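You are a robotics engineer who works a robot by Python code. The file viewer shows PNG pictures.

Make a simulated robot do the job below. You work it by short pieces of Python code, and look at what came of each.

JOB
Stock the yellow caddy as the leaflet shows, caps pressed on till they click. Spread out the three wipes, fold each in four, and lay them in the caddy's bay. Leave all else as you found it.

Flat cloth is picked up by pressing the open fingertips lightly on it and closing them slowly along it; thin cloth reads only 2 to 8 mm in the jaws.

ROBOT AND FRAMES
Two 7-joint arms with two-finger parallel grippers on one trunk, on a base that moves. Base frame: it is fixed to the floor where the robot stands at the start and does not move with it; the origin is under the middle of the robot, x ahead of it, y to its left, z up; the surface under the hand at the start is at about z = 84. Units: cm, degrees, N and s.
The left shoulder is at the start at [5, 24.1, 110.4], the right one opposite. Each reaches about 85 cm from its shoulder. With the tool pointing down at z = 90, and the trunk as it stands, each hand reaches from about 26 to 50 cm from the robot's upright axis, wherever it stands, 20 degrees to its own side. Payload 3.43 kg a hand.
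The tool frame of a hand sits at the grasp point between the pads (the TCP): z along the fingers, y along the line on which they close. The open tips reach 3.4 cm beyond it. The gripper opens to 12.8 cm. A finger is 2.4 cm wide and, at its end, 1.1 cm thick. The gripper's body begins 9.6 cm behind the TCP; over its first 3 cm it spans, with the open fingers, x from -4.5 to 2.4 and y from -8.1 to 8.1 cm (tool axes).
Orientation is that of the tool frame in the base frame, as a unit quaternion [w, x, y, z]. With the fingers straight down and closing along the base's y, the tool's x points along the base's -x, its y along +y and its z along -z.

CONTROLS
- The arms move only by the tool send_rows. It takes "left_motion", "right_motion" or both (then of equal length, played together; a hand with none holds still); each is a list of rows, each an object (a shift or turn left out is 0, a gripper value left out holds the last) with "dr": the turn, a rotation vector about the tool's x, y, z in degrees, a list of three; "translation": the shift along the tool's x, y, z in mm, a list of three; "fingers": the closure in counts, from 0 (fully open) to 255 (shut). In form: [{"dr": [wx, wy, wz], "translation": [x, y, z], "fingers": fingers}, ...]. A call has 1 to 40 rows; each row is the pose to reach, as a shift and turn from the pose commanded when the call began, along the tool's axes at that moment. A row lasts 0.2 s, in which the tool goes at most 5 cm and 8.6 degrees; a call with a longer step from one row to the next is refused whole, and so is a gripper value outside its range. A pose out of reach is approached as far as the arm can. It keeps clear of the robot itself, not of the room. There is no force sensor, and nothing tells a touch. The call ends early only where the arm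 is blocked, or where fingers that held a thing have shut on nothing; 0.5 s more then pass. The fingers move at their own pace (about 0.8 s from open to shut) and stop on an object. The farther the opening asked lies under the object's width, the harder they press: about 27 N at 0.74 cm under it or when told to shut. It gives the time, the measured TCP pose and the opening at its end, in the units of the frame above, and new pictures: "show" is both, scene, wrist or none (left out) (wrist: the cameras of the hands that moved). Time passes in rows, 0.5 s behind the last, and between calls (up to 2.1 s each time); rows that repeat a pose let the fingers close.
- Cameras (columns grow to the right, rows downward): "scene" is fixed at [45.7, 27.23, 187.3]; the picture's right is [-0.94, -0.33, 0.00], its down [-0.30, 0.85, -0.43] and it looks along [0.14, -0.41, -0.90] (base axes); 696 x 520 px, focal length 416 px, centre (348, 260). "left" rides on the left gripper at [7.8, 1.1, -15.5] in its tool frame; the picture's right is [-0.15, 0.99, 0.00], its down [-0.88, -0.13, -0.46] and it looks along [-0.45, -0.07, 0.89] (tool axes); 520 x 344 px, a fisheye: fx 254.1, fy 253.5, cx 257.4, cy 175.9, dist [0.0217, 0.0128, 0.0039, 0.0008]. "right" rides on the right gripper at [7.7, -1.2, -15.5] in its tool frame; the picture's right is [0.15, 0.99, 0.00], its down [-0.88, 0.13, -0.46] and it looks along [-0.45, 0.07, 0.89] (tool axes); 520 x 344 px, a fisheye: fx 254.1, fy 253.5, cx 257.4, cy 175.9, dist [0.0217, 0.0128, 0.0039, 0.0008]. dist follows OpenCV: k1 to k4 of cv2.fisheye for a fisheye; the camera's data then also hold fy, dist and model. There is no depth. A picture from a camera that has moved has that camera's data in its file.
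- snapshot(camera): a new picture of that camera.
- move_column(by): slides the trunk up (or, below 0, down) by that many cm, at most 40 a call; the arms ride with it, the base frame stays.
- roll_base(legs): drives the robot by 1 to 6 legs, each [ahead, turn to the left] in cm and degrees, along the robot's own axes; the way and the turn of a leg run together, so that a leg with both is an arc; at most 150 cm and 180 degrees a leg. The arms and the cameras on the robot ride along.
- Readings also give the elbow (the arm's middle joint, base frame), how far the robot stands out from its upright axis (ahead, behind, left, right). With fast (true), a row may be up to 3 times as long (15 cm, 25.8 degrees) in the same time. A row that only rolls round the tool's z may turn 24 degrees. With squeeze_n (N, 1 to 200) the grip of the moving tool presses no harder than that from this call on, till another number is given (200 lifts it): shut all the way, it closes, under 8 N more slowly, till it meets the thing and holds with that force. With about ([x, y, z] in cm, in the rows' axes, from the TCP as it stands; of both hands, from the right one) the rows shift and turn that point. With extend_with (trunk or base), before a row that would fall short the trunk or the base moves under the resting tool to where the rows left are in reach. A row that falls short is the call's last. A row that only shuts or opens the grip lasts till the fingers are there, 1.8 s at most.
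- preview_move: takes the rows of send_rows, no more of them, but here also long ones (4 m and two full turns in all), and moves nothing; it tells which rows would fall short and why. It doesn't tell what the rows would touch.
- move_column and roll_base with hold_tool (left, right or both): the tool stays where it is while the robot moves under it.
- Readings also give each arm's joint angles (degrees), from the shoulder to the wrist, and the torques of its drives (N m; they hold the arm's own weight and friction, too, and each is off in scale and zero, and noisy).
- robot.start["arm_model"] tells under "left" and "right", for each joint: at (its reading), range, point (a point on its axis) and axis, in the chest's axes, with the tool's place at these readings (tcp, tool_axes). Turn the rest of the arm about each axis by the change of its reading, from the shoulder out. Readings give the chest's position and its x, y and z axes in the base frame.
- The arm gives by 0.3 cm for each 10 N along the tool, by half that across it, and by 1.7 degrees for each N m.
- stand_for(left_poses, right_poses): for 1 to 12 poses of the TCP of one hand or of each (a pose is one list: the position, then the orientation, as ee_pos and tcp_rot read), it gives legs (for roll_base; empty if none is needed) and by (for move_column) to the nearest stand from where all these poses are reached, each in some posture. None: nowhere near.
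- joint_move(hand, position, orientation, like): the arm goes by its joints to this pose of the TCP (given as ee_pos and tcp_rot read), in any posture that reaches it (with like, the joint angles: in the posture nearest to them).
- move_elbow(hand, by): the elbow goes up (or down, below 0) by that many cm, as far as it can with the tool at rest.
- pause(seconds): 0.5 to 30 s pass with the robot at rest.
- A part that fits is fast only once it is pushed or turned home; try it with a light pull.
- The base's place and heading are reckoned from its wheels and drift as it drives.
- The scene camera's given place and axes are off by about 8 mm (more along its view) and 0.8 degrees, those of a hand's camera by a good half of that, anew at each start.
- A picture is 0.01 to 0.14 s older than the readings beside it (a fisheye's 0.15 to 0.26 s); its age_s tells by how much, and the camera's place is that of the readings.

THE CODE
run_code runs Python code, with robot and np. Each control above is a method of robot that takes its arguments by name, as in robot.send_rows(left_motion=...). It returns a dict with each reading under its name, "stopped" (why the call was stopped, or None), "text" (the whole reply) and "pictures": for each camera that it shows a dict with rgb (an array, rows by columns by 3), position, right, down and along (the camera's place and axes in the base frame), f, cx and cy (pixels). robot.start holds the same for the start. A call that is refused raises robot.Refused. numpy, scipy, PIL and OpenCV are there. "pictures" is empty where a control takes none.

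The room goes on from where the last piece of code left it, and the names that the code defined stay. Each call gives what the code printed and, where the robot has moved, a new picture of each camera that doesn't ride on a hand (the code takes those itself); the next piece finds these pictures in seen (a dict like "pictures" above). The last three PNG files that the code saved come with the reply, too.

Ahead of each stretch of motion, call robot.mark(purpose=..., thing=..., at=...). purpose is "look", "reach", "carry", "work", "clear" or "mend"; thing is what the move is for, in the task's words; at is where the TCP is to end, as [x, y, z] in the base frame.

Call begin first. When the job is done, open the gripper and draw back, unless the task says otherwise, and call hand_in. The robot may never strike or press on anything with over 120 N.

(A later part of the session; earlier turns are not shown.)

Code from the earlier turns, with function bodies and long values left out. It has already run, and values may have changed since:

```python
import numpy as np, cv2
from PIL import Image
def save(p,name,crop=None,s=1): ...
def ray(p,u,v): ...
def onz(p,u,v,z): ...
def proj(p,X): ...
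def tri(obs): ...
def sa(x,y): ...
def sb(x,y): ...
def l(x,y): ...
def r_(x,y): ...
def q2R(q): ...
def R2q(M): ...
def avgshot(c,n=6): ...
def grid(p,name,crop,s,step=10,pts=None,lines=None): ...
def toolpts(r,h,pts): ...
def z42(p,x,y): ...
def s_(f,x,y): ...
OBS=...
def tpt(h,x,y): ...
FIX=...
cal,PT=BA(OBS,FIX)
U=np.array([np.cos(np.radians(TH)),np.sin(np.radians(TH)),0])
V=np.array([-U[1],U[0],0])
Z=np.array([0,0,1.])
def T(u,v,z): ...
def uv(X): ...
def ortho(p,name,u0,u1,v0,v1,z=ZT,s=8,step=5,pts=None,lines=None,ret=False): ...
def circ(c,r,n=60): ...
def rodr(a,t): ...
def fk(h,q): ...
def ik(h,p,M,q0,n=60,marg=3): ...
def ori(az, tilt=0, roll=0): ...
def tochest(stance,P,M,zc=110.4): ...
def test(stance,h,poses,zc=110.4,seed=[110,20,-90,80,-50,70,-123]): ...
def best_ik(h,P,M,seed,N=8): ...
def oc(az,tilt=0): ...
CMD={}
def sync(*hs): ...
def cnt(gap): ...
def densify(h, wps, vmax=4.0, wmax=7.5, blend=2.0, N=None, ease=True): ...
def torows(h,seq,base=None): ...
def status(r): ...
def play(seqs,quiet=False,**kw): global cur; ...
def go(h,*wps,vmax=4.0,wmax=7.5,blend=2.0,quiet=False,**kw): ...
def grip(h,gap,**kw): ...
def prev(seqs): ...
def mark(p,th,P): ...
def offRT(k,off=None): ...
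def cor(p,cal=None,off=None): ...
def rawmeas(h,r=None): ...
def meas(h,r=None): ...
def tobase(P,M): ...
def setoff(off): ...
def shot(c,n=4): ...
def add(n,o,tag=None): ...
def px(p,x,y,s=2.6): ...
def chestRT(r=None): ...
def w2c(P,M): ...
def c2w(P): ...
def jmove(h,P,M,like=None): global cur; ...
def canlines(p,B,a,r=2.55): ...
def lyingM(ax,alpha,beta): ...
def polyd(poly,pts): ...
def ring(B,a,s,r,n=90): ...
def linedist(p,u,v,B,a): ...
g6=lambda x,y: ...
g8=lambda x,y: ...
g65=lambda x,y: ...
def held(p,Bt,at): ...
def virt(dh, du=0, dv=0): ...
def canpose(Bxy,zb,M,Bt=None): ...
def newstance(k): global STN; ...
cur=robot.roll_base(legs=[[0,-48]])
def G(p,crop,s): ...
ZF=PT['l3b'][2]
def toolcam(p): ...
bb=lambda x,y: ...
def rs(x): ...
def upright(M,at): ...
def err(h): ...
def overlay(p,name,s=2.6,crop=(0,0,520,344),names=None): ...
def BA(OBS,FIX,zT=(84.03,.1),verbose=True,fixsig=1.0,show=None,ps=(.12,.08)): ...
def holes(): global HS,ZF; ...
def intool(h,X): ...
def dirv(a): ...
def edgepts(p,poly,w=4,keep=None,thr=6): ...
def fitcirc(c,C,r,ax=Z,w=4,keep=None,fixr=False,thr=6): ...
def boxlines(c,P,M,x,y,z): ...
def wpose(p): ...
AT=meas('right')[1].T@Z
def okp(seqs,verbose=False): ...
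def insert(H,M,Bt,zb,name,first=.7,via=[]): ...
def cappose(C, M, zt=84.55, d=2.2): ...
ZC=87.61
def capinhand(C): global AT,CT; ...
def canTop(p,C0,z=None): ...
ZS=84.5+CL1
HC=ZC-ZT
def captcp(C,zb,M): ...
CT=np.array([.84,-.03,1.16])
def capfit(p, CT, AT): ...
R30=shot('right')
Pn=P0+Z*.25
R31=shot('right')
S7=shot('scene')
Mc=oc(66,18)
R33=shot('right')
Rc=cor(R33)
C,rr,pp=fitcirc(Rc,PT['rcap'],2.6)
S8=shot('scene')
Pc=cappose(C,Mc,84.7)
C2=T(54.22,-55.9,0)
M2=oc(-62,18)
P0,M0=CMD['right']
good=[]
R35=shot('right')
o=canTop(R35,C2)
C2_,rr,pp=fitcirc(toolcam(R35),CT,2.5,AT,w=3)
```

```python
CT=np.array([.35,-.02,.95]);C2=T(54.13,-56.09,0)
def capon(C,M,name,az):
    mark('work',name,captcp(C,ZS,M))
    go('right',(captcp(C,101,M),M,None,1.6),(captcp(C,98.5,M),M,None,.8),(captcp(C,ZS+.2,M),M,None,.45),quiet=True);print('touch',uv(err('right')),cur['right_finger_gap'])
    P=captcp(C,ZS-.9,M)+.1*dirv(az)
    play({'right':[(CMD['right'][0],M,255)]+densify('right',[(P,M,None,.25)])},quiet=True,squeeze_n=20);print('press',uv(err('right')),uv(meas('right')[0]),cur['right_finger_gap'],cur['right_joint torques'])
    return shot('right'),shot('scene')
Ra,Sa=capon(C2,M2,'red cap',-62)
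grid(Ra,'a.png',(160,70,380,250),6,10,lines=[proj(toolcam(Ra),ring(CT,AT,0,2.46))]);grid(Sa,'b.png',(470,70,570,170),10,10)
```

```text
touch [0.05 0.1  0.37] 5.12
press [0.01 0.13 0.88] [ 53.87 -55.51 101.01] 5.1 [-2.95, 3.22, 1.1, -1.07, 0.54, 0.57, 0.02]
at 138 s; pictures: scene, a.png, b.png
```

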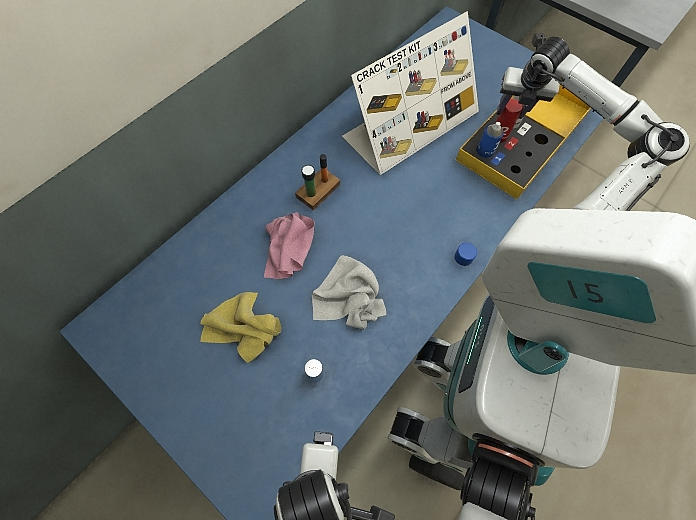

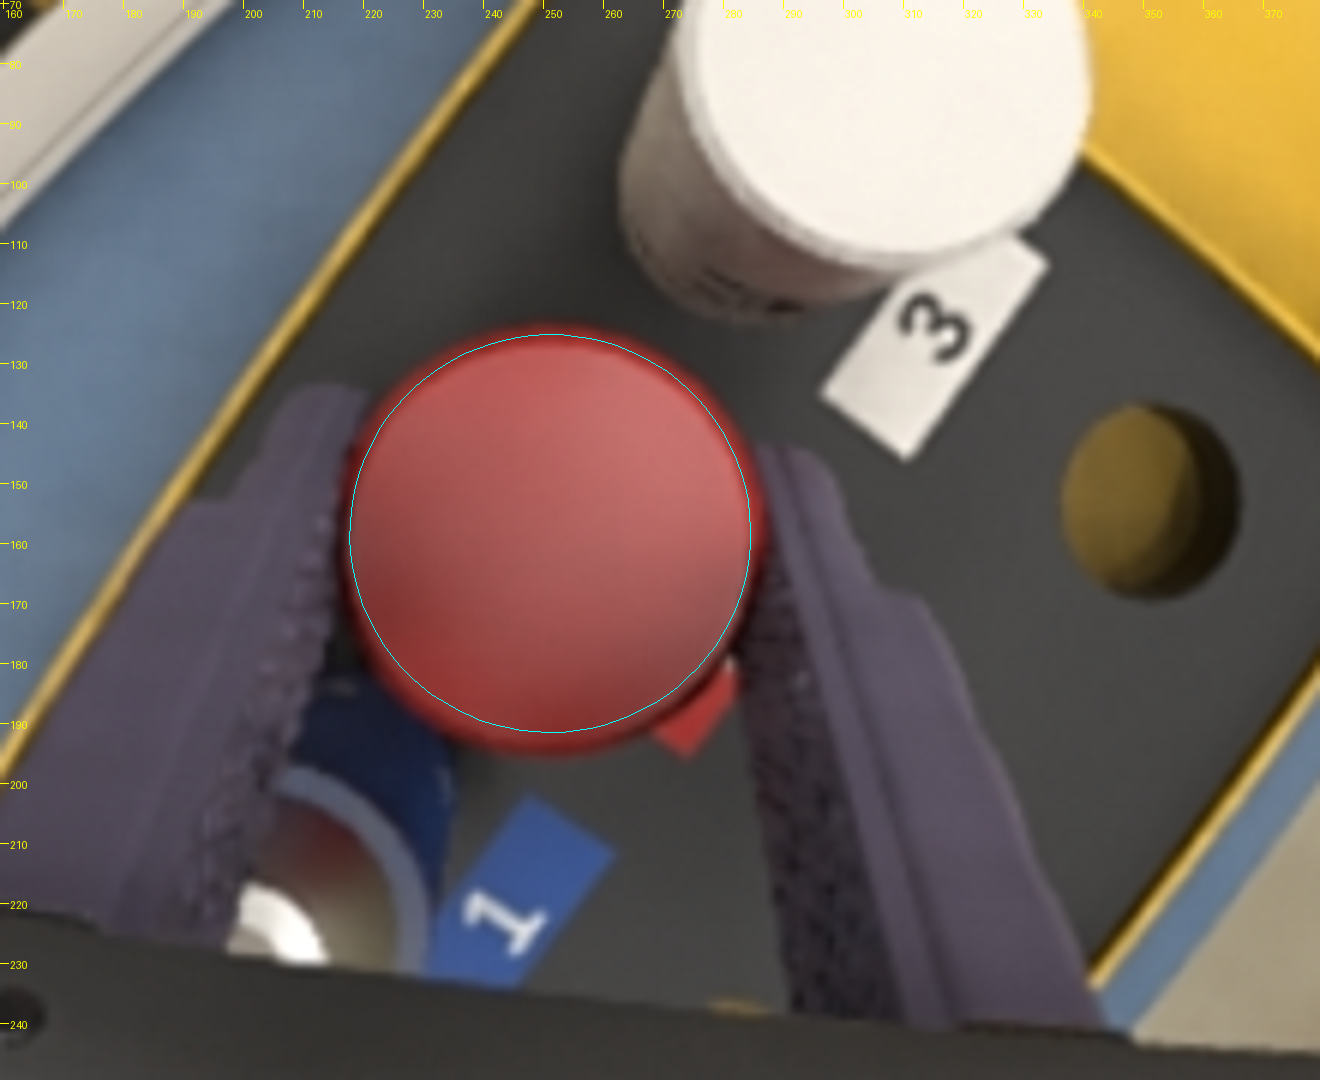

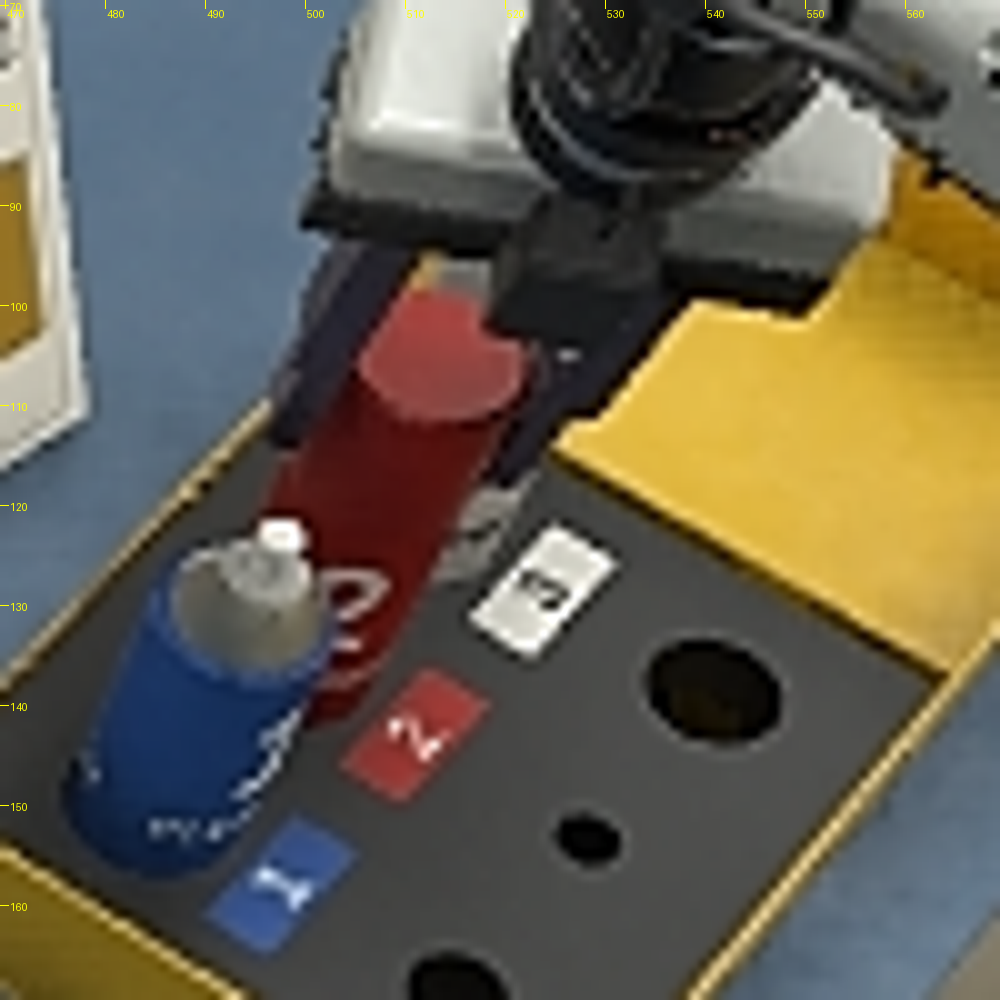

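```python
def pulltest():
    P,M=CMD['right'];Pn=np.array([P[0],P[1],meas('right')[0][2]])
    go('right',(Pn+Z*1.1,M,None,.7),squeeze_n=10,quiet=True);print('pull',uv(err('right')),cur['right_finger_gap'])
    return Pn,shot('scene')
Pn,Sb=pulltest()
Image.fromarray(np.hstack([Sa['rgb'][80:170,470:550],Sb['rgb'][80:170,470:550]])).resize((1440,810),Image.BICUBIC).save('a.png')
```

```text
pull [ 0.03 -0.01 -0.14] 5.1
at 139 s; pictures: scene, a.png
```

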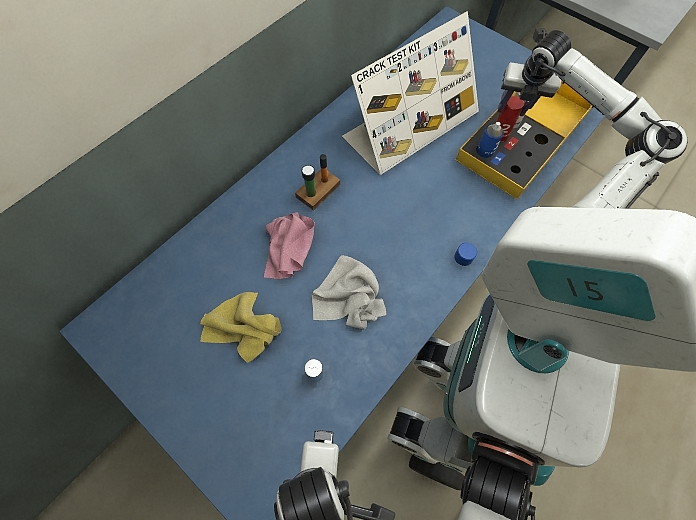

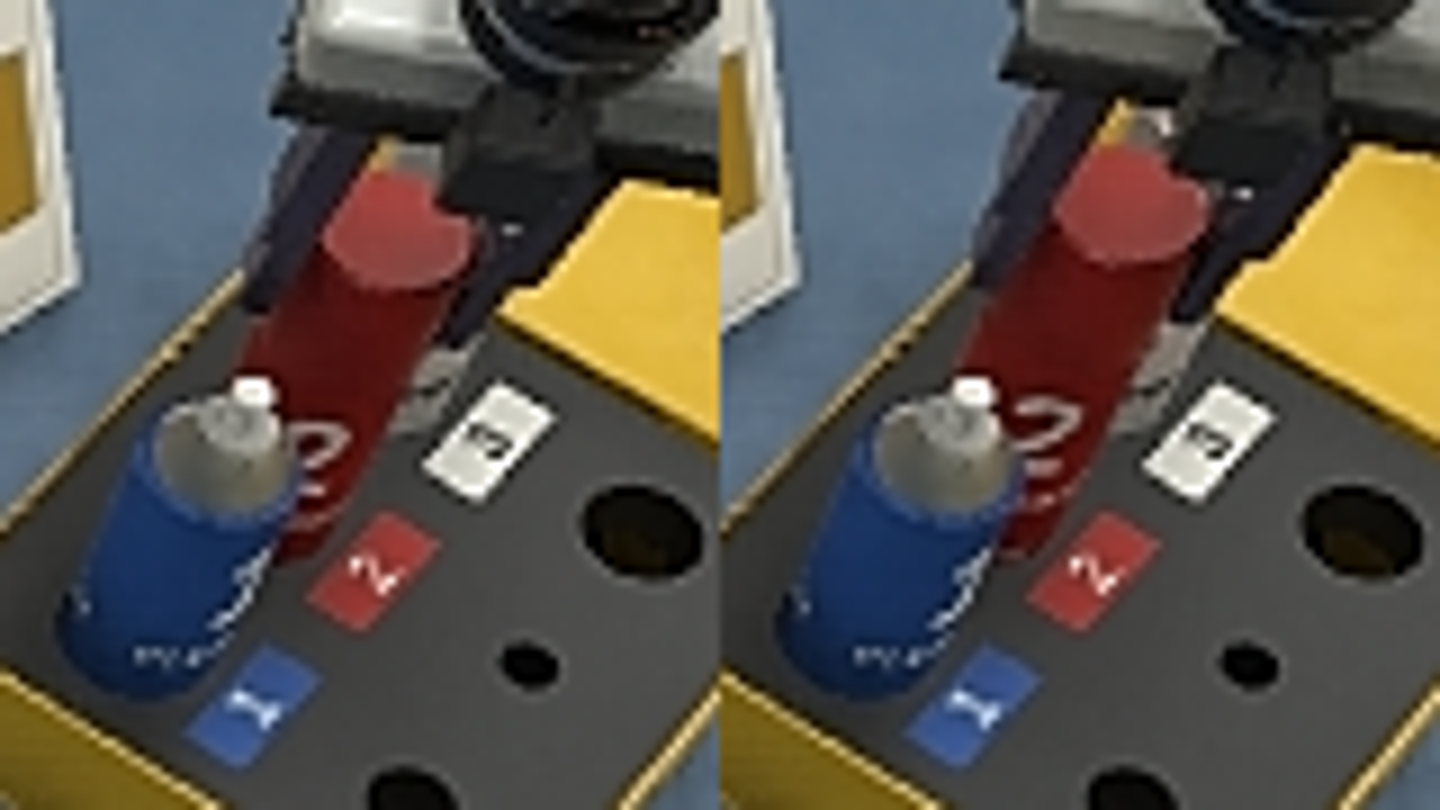

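```python
def capoff(name,Pn):
    mark('clear',name,Pn+Z*6);M=CMD['right'][1]
    go('right',(Pn+Z*.1,M,None,.7),quiet=True);grip('right',6.6,quiet=True)
capoff('red cap',Pn)
P0,M0=CMD['right'];C1=T(54.08,-48.55,0)
print(uv(chestRT()[1]),np.degrees(np.arctan2(*uv(chestRT()[0][:,0])[[1,0]])))
for dh in (0,-8,-14):
  f=virt(dh)
  for azp,tl in ((40,10),(70,15),(90,20),(105,20),(120,20),(120,28)):
    Mc=oc(azp,tl);Pc=cappose(PT['bcap'],Mc,84.7)
    q,e,ps,mg=best_ik('right',*w2c(*f(Pc,Mc)),[90,100,-90,130,-70,90,0],N=4)
    print(dh,azp,tl,'%.1f'%e,q.round(0),'%.0f'%mg)
  for azp,tl in ((-62,20),(70,15),(90,20)):
    Mc=oc(azp,tl);q,e,ps,mg=best_ik('right',*w2c(*f(C1+Z*105.5,Mc)),[90,100,-90,130,-70,90,0],N=4)
    print('  place',dh,azp,tl,'%.1f'%e,q.round(0),'%.0f'%mg)
  Mc=oc(60,15);q,e,ps,mg=best_ik('right',*w2c(*f(T(48.6,32.4,92),Mc)),[90,0,-90,70,-90,90,0],N=4);print('  block',e.round(1),q.round(0),mg.round(0))
```

```text
[ 11.75   5.02 110.31] 17.92911732982095
0 40 10 7.5 [ 92. 104. -89. 141. -75.  87.  14.] 3
0 70 15 6.0 [ 96. 114. -95. 141. -72.  83. -28.] 3
0 90 20 3.9 [ 95. 118. -95. 141. -69.  81. -52.] 3
0 105 20 2.7 [ 95. 114. -95. 141. -69.  83. -62.] 3
0 120 20 1.7 [ 92. 109. -92. 141. -68.  85. -72.] 3
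0 120 28 0.0 [ 110.  116. -108.  141.  -68.   90.  -75.] 3
  place 0 -62 20 0.0 [ 62. 117. -42. 105. -91. 102.  71.] 13
  place 0 70 15 0.0 [ 65. 110. -42.  76. -71. 112. -75.] 3
  place 0 90 20 0.0 [  40.  113.  -35.   67.  -57.  109. -102.] 6
  block 0.0 [ 95.  -5. -87.  82. -97.  83.  46.] 18.0
-8 40 10 5.7 [ 90.  87. -86. 141. -79.  87.  23.] 3
-8 70 15 4.5 [ 92.  97. -91. 141. -75.  80. -19.] 3
-8 90 20 2.5 [ 95. 102. -95. 141. -72.  78. -44.] 3
-8 105 20 1.2 [ 94.  99. -94. 141. -72.  80. -55.] 3
-8 120 20 0.1 [ 92.  95. -91. 141. -71.  82. -66.] 3
-8 120 28 0.0 [ 86.  98. -89. 136. -65.  79. -75.] 8
  place -8 -62 20 0.0 [  52.   98.  -24.  102. -100.  112.   73.] 3
  place -8 70 15 0.0 [ 30.  99.  -5.  74. -73. 112. -72.] 3
  place -8 90 20 0.0 [  7. 105.   5.  64. -61. 111. -99.] 4
  block 0.0 [ 98. -15. -90.  73. -91.  78.  39.] 8.0
-14 40 10 4.2 [ 97.  77. -93. 141. -82.  85.  27.] 3
-14 70 15 3.1 [ 97.  87. -95. 141. -79.  78. -14.] 3
-14 90 20 1.2 [ 94.  92. -94. 141. -75.  75. -39.] 3
-14 105 20 0.0 [ 92.  89. -91. 141. -74.  77. -51.] 3
-14 120 20 0.0 [ 79.  84. -78. 137. -72.  83. -64.] 7
-14 120 28 0.0 [ 91.  87. -94. 132. -65.  79. -74.] 12
  place -14 -62 20 0.0 [ 141.   83. -113.   98. -101.  112.   74.] 3
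  place -14 70 15 0.0 [ 141.   80. -115.   70.  -75.  112.  -72.] 3
  place -14 90 20 0.0 [ 147.   73. -133.   60.  -63.  112.  -97.] 3
  block 1.8 [103. -20. -95.  69. -84.  72.  36.] 3.0
at 141 s; pictures: scene
```

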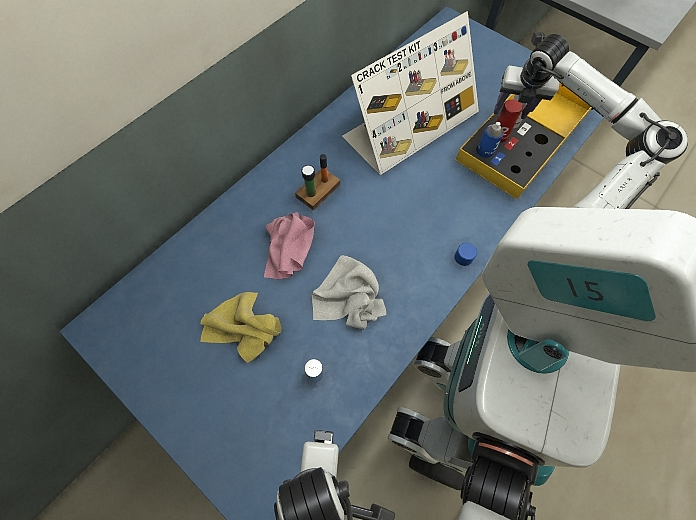

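```python
Mc=oc(25,8);Pc=cappose(PT['bcap'],Mc,84.7);sh=10*dirv(17.9);f=virt(0,-sh@U,-sh@V)
good=[]
for m1,a1,t1 in [((54,-30,104),-15,15),((54,-30,102),-10,30)]:
    w=[(P0-5.5*M0[:,2],M0,None,2),(T(53,-44,106),oc(-45,18),None,3),(T(*m1),oc(a1,t1),8.5,3.5),(Pc-9*Mc[:,2]+sh,Mc,8.5,2.5)]
    M1=oc(-62,8)
    w2=[f(Pc,Mc),f(Pc+Z*8,Mc),f(T(48,-35,105),oc(-25,8)),f(C1+Z*105.5,M1),f(C1+Z*100,M1)]
    if okp({'right':densify('right',w+w2)}): good.append(w);print('OK',m1)
mark('reach','blue cap',Pc);go('right',*good[0])
cur=robot.roll_base(legs=[[-10,0]]);newstance(4);status(cur)
R36=shot('right');Rc=cor(R36)
C,rr,pp=fitcirc(Rc,PT['bcap'],2.6,w=6);print(uv(C),rr,uv(PT['bcap']))
grid(R36,'a.png',(120,30,400,260),4.5,10,pts=pp);overlay(R36,'b.png')
```

```text
37 right hand would fall short: row 19, 20, 21 (row 19: joint 4 at its end (1 is at the shoulder); short by 0.9 cm and 1.0 degrees; another posture of the arm reaches the la
   37 right hand would fall short: row 20, 21, 22 (row 20: joint 4 at its end (1 is at the shoulder); short by 3.7 cm and 1.0 degrees; another posture of the arm reaches the la
Traceback (most recent call last):
  File "code67", line 9, in <module>
    mark('reach','blue cap',Pc);go('right',*good[0])
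                                            ~~~~^^^
IndexError: list index out of range
at 141 s; pictures: scene
```

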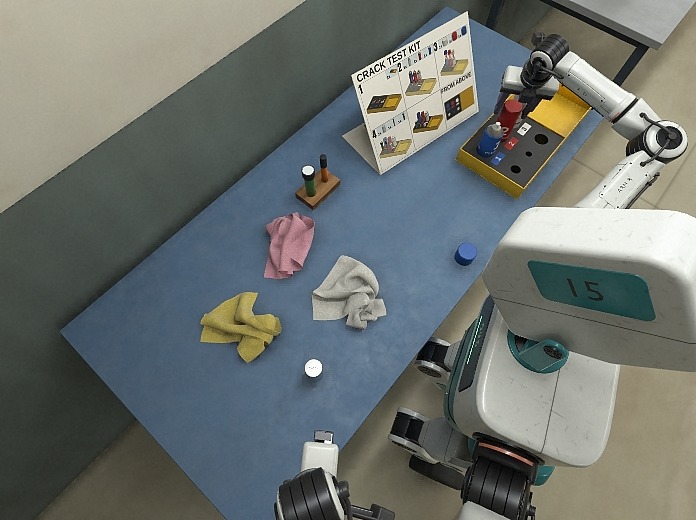

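```python
good=[]
for bk,azp,tl in [(10,25,0),(10,70,8),(11,25,3),(12,25,5),(12,60,10)]:
    Mc=oc(azp,tl);Pc=cappose(PT['bcap'],Mc,84.7);sh=bk*dirv(17.9);f=virt(0,-sh@U,-sh@V)
    w=[(P0-5.5*M0[:,2],M0,None,2),(T(53,-44,106),oc(-45,18),None,3),(T(54,-30,103),oc(-15,12),8.5,3.5),(Pc-9*Mc[:,2]+sh,Mc,8.5,2.5)]
    M1=oc(-62,tl)
    w2=[f(Pc,Mc),f(Pc+Z*8,Mc),f(T(48,-35,105),oc(-25,tl)),f(C1+Z*105.5,M1),f(C1+Z*100,M1)]
    if okp({'right':densify('right',w+w2)}): good.append((bk,azp,tl,w));print('OK',bk,azp,tl)
```

```text
OK 10 25 0
OK 10 70 8
OK 11 25 3
OK 12 25 5
OK 12 60 10
at 141 s; pictures: scene
```

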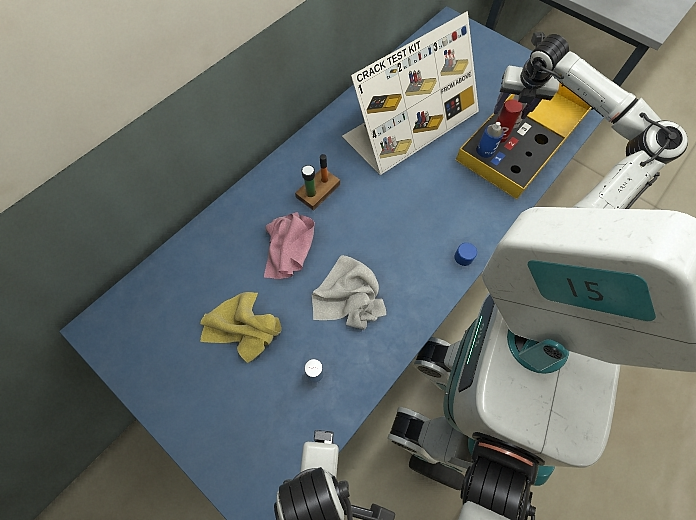

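```python
bk,azp,tl,w=good[0];Mc=oc(azp,tl);Pc=cappose(PT['bcap'],Mc,84.7)
mark('reach','blue cap',Pc);go('right',*w)
cur=robot.roll_base(legs=[[-10.3,0]]);newstance(4);status(cur)
R36=shot('right');Rc=cor(R36)
C,rr,pp=fitcirc(Rc,PT['bcap'],2.6,w=6);print(uv(C),rr,uv(PT['bcap']))
grid(R36,'a.png',(120,30,400,260),4.5,10,pts=pp);overlay(R36,'b.png')
```

```text
t 145.6 stopped None
  left [ 31.05  47.36 111.95] err [ 0.01 -0.02  0.01] 0.1deg gap 12.8 [ 158.   67. -120.  111.  -54.  114. -118.]
  right [ 48.83 -14.24  97.17] err [-0.01  0.06  0.07] 0.2deg gap 8.48 [ 69.  72. -41. 135. -74. 115.  57.]
t 147.0 stopped None
  left [ 21.45  44.21 111.96] err [0. 0. 0.] 0.0deg gap 12.8 [ 158.   67. -120.  111.  -54.  114. -118.]
  right [ 39.17 -17.44  97.19] err [0. 0. 0.] 0.0deg gap 8.48 [ 68.  72. -41. 135. -74. 115.  57.]
[ 39.05 -17.72  87.61] 2.4985625001006184 [ 39.33 -17.37  87.61]
at 147 s; pictures: scene, a.png, b.png
```

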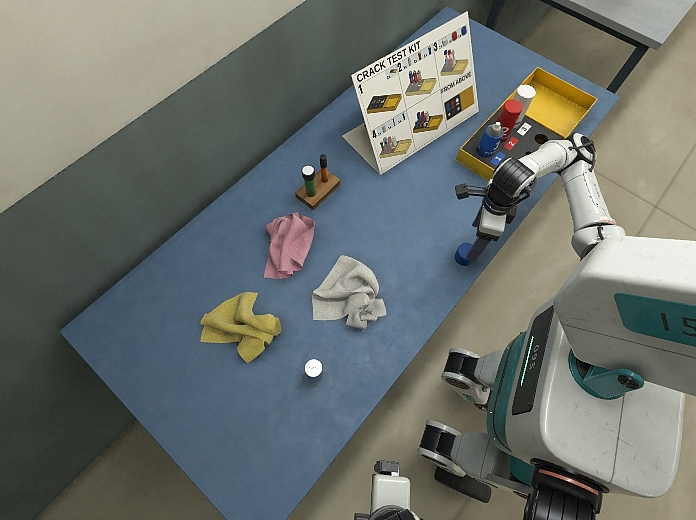

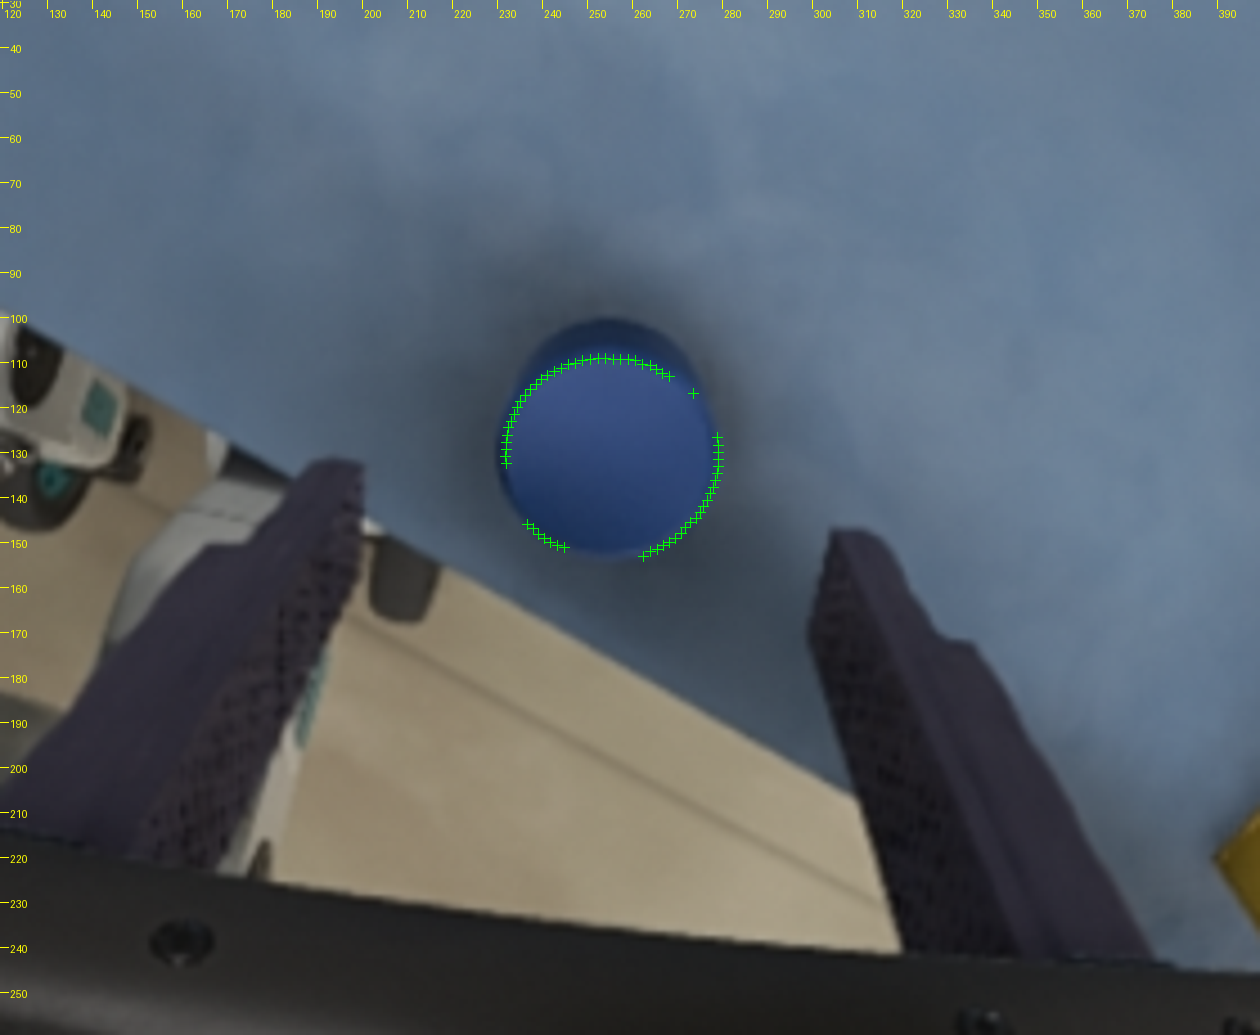

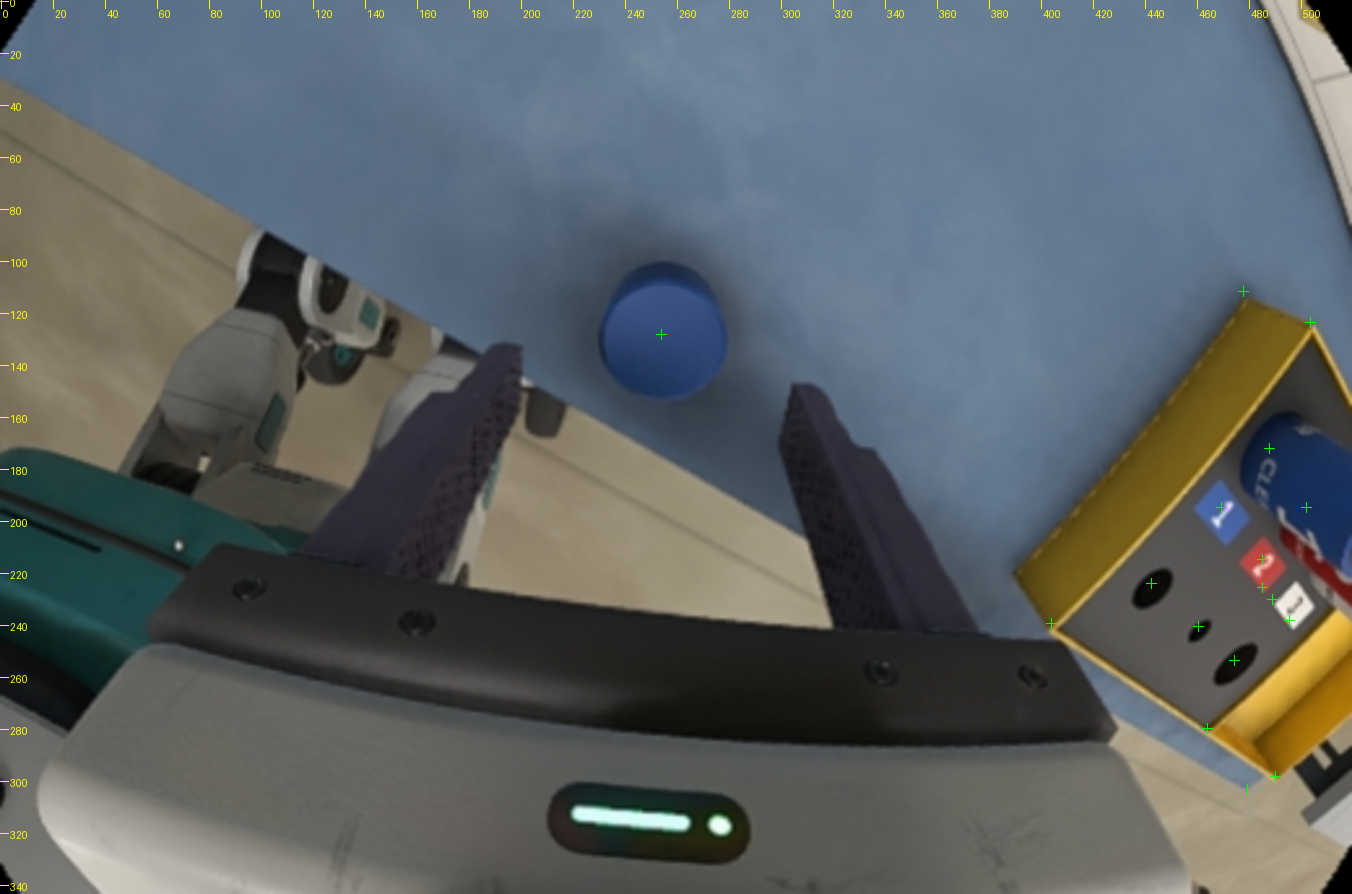

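```python
add('bcap',(R36,254.9,130.9))
for n,(x,y) in dict(cadB=(1245,297),cadT=(1312,329),ht=(1152,589),hm=(1199,631),hj=(1235,664),l1=(1222,512),cad3=(1275,778)).items(): add(n,px(R36,x,y))
BA(OBS,FIX,show=['bcap','ht','hm','hj','jar','torch','marker']);holes()
C=onz(cor(R36),254.9,130.9,ZC);print(uv(C))
Mc=oc(25,0);Pc=cappose(C,Mc,84.7)
w=[(Pc+Z*3.5,Mc,8,1.4),(Pc,Mc,6.8,1.0)];assert okp({'right':densify('right',w)})
go('right',*w)
grip('right',0,squeeze_n=7)
R37,pp=capinhand(C);grid(R37,'a.png',(160,80,360,260),6,10,pts=pp)
```

```text
{'scene': array([-0.62,  0.52, -0.15,  1.1 , -0.06,  0.46]), 'left': array([-0.52, -0.18, -0.26,  0.41,  0.07,  0.9 ]), 'right': array([-0.47, -0.21,  0.01,  0.55,  0.19, -0.51])} {0: array([0., 0., 0.]), 1: array([-0.01, -0.22,  0.04]), 2: array([-0.02, -0.74, -0.16]), 3: array([ 0.08, -0.29, -0.09]), 4: array([ 0.28, -0.12, -0.09])} {'T': 84.07, 'cap': 87.64, 'foam': 88.47, 'noz': 99.26, 'rim': 89.01} cost 59.29275420795734
[[-0.07, 0.15, -0.17, 0.07, 0.01, 0.02], [0.02, -0.04, -0.04, -0.04, -0.01, 0.01], [0.01, 0.0, -0.01, 0.0, -0.01, 0.01], [-0.09, 0.01, -0.02, -0.0, 0.09, 0.02], [0.0, -0.02, -0.0, -0.04, -0.01, -0.0], [0.05, 0.01, 0.01, 0.01, -0.04, -0.01], [-0.01, -0.01, -0.0, -0.01, 0.01, 0.0], [-0.12, 0.01, 0.06, 0.04, 0.06, 0.06]]
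bcap [ 39.34 -17.34  87.64] [[-0.1, 0.5], [-0.2, 0.0], [-0.0, 0.1], [0.1, 0.1]]
jar [48.68 32.4  91.26] [[0.1, -0.1], [-0.1, -0.0], [0.1, -0.0], [-0.0, -0.1]]
torch [84.06 -3.86 96.88] [[0.2, 0.3], [0.1, -0.1], [0.3, -0.1], [-0.1, -0.1]]
marker [84.13 -9.78 96.85] [[0.1, 0.2], [-0.2, 0.4], [0.3, -0.2], [-0.2, 0.4]]
ht [ 43.68 -48.45  88.5 ] [[0.1, 0.1], [-0.0, -0.1], [-0.1, -0.0], [0.0, -0.1]]
hm [ 43.73 -55.97  88.49] [[0.2, 0.2], [0.0, 0.3], [0.1, 0.0], [-0.0, -0.1], [-0.1, -0.2]]
hj [ 43.76 -63.51  88.46] [[-0.2, 0.1], [0.2, -0.0], [0.0, -0.2], [-0.1, -0.0]]
{'h1': array([ 54.27, -48.33]), 'h2': array([ 54.28, -55.9 ]), 'h3': array([ 54.37, -63.49]), 'ht': array([ 43.74, -48.54]), 'hm': array([ 43.83, -56.06]), 'hj': array([ 43.83, -63.52])}
[ 39.33 -17.35  87.61]
t 149.6 stopped None
  left [ 21.62  44.49 111.94] err [-0.03 -0.01 -0.02] 0.0deg gap 12.8 [ 158.   68. -120.  111.  -54.  113. -118.]
  right [ 39.27 -17.37  88.11] err [-0.05 -0.02  0.01] 0.2deg gap 6.69 [ 55.  78. -50. 139. -90.  99.  51.]
t 151.0 stopped None
  left [ 21.61  44.5  111.94] err [-0.04 -0.01 -0.02] 0.0deg gap 12.8 [ 158.   68. -120.  111.  -54.  113. -118.]
  right [ 39.28 -17.36  88.13] err [-0.05 -0.01  0.03] 0.2deg gap 5.07 [ 55.  78. -50. 139. -90.  99.  51.]
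cap top in tool [ 0.2  -0.13  0.52] expected [0.05 0.01 0.52] r 2.526598394680411 69
at 151 s; pictures: scene, a.png
```

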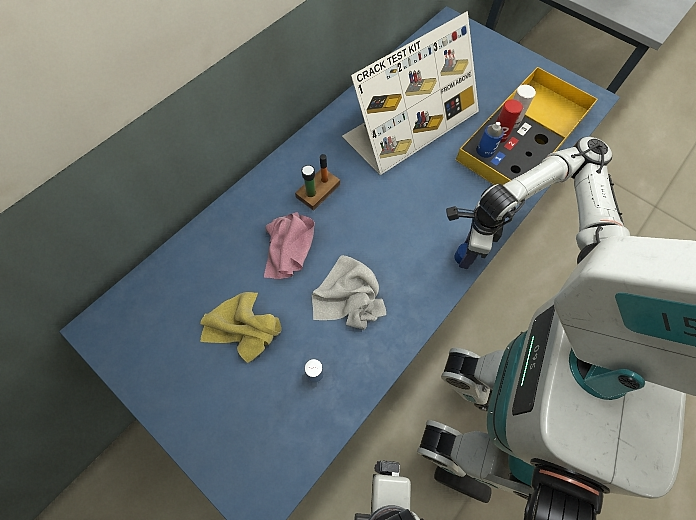

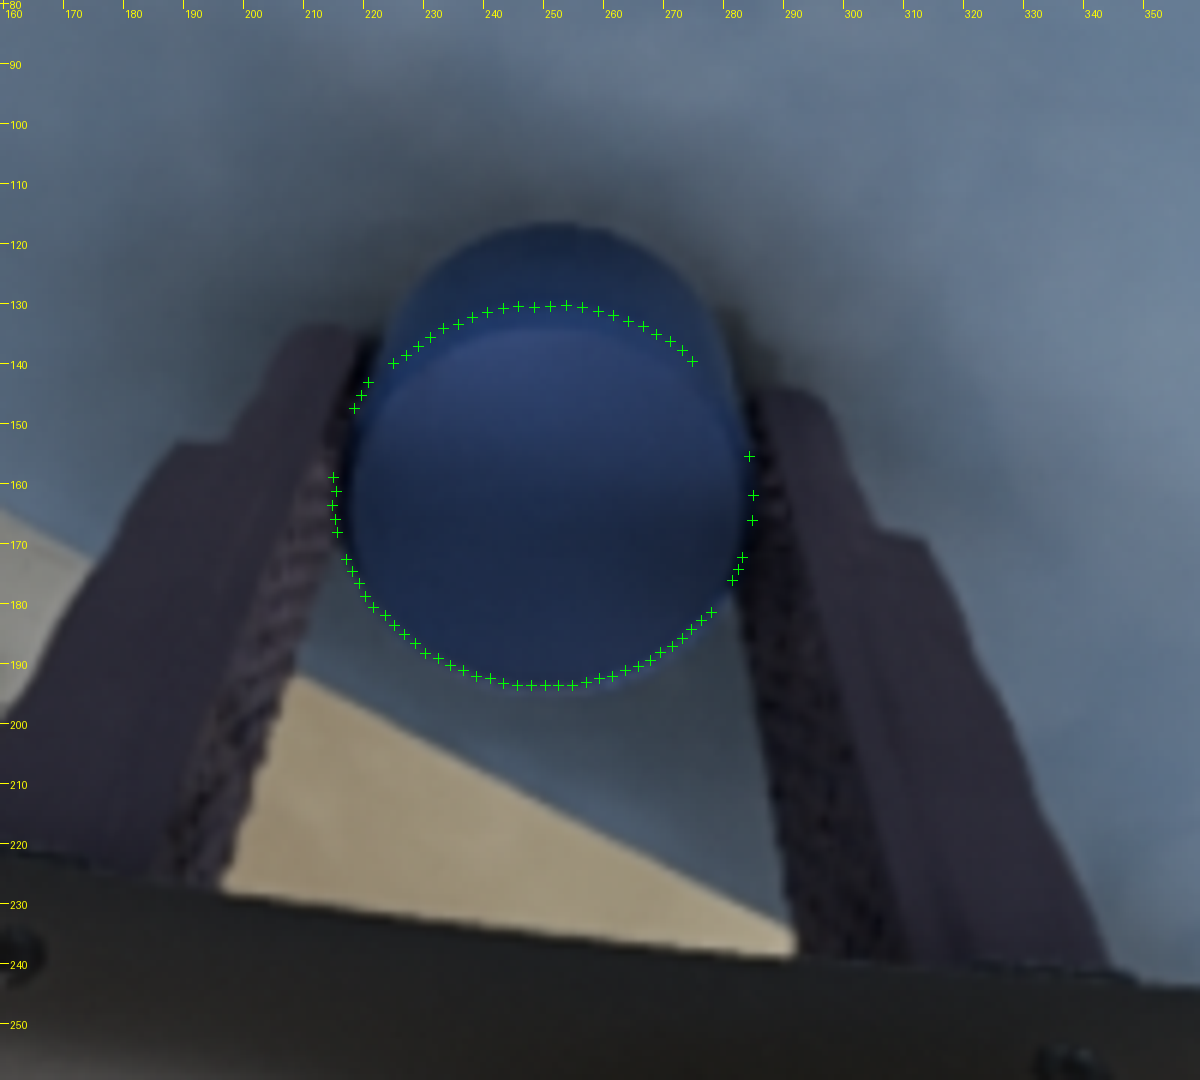

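```python
Cb_,rr,_=fitcirc(toolcam(R37),CT-AT*HC,2.6,AT,w=3,keep=lambda u,v:v<128,fixr=True,thr=2);print(Cb_+AT*HC)
CT=np.array([.1,-.03,.52]);M1=oc(-62,0);P0,M0=CMD['right'];good=[]
for m1,a1,t1 in [((46,-28,102),-5,0),((48,-28,102),-5,12),((46,-30,101),-15,12)]:
    w=[(P0+T(.5,-.5,5),M0,None,1.8),(T(*m1),oc(a1,t1),None,3),(captcp(C1-6*dirv(-62),101.5,M1),M1,None,2)]
    if okp({'right':densify('right',w+[(captcp(C1,101,M1),M1),(captcp(C1,ZS-1,M1),M1)])}): good.append(w);print('OK',m1)
mark('carry','blue cap',captcp(C1,ZS,M1));go('right',*good[0])
R38=shot('right');o=canTop(R38,C1)
grid(R38,'a.png',(160,10,380,230),6,10,pts=np.vstack([x[2] for x in o]),lines=[proj(toolcam(R38),ring(CT,AT,s,2.6)) for s in(-.2,-HC)])
```

```text
[ 0.16 -0.07  0.52]
   21 right hand would fall short: row 11, 12, 13, 14, 15, 16, 17, 18, 19, 20, 21 (row 11: joint 1, 6 at its end (1 is at the shoulder); short by 0.7 cm and 2.0 degrees; anothe
OK (48, -28, 102)
OK (46, -30, 101)
t 155.6 stopped None
  left [ 21.62  44.49 111.95] err [-0.03 -0.01 -0.01] 0.0deg gap 12.8 [ 159.   67. -120.  111.  -54.  113. -118.]
  right [ 51.2  -43.17 105.5 ] err [ 0.01  0.01 -0.08] 0.3deg gap 4.98 [ 16. 111.  -4.  85. -71. 104.  74.]
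  14.1 [ 54.15 -48.33  98.58] 0.98 43
  12.2 [ 54.24 -48.26  96.68] 2.42 49
at 156 s; pictures: scene, a.png
```

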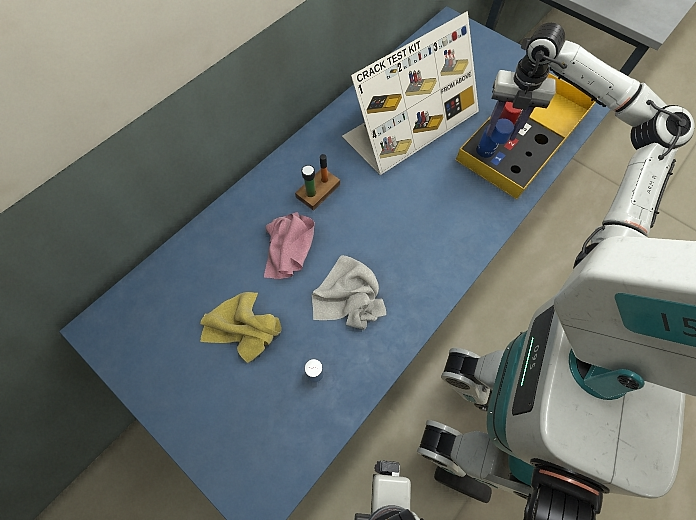

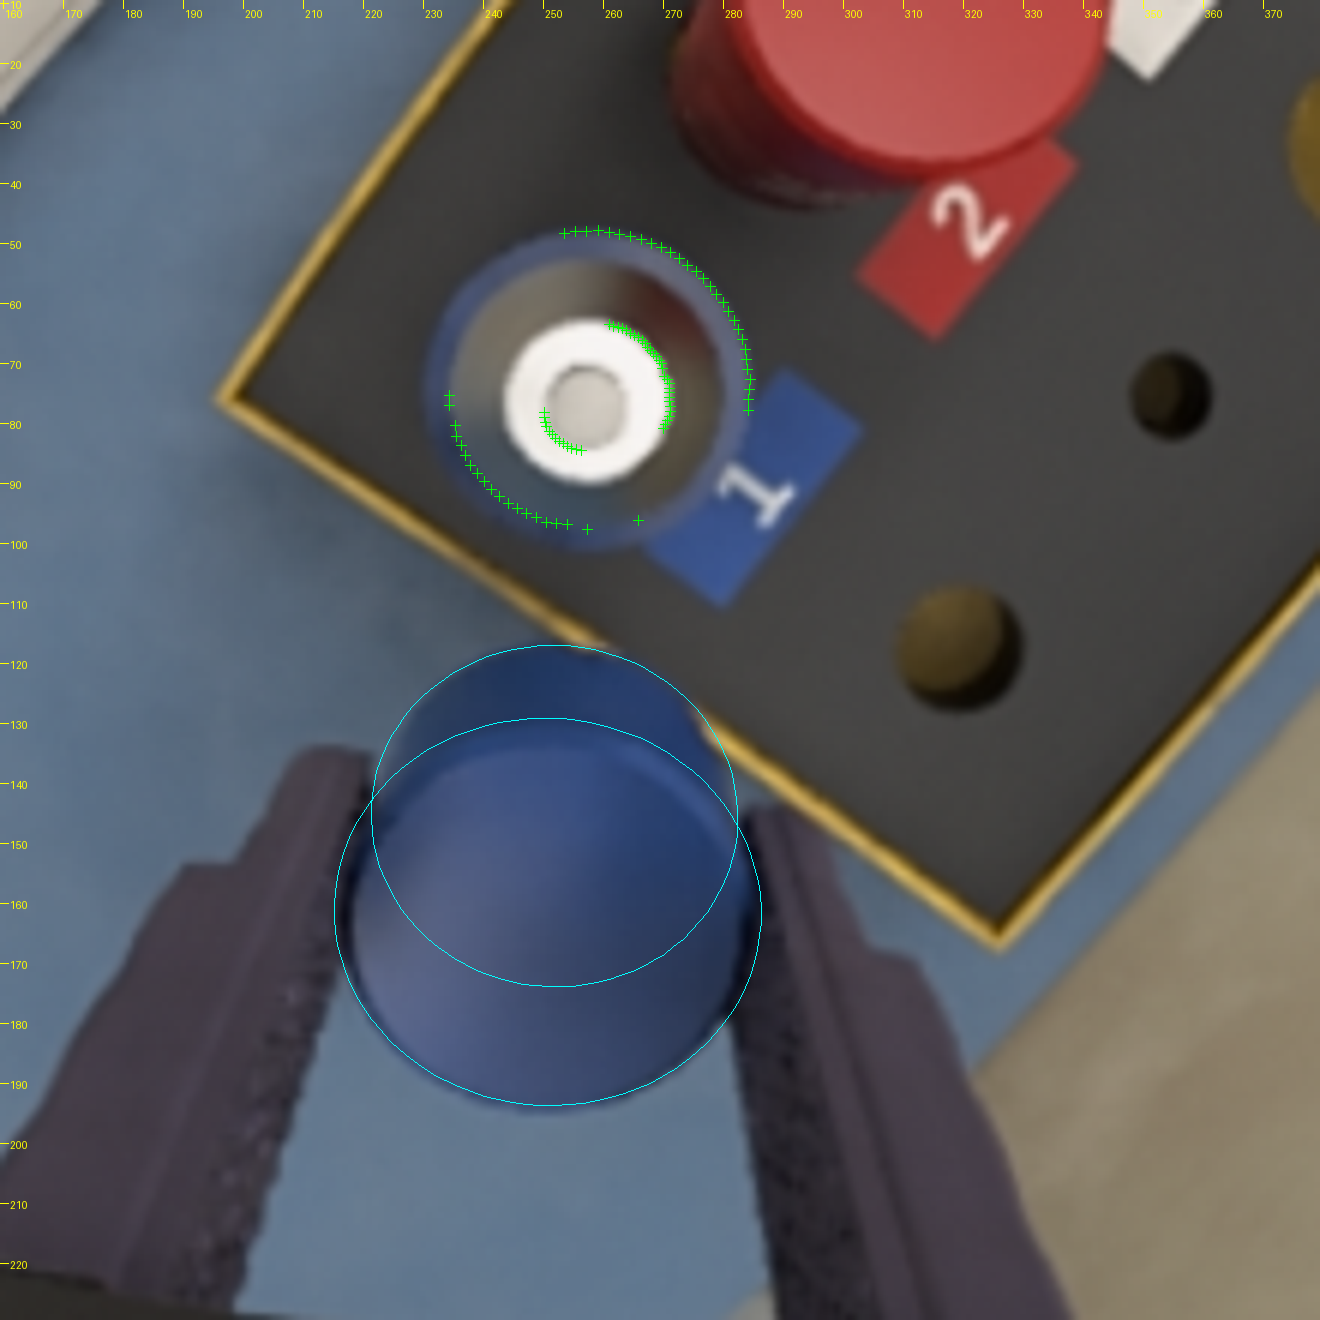

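```python
Rc=cor(R38);C0=onz(Rc,257.2,76.2,98.58);print(uv(C0));o=canTop(R38,C0)
C1=(o[0][0]+o[1][0])/2;assert np.linalg.norm((C1-C0)[:2])<.1
HL={}
for n,q,r0 in(('ht',(319.3,117.5),1.48),('hm',(354.7,75.3),.97)):
    f_=fitcirc(Rc,onz(Rc,*q,ZF),r0,w=2.5);HL[n]=f_[0];print(n,uv(f_[0]),f_[1])
Ra,Sa=capon(C1,M1,'blue cap',-62)
grid(Ra,'a.png',(160,70,380,250),6,10,lines=[proj(toolcam(R38),ring(CT,AT,s,2.6)) for s in(-.2,-HC)]);grid(Sa,'b.png',(460,80,560,180),10,10)
```

```text
[ 54.29 -48.08  98.58]
  14.1 [ 54.26 -48.07  98.58] 1.21 90
  12.2 [ 54.27 -48.04  96.68] 2.6 84
ht [ 43.81 -47.94  88.41] 1.4854745816246697
hm [ 43.84 -55.48  88.41] 0.9757075565831589
touch [-0.03  0.02  0.4 ] 5.15
press [-0.07  0.06  1.01] [ 54.17 -48.01 100.87] 5.15 [1.08, 6.41, 1.62, 0.24, 0.45, -0.27, -0.03]
at 160 s; pictures: scene, a.png, b.png
```

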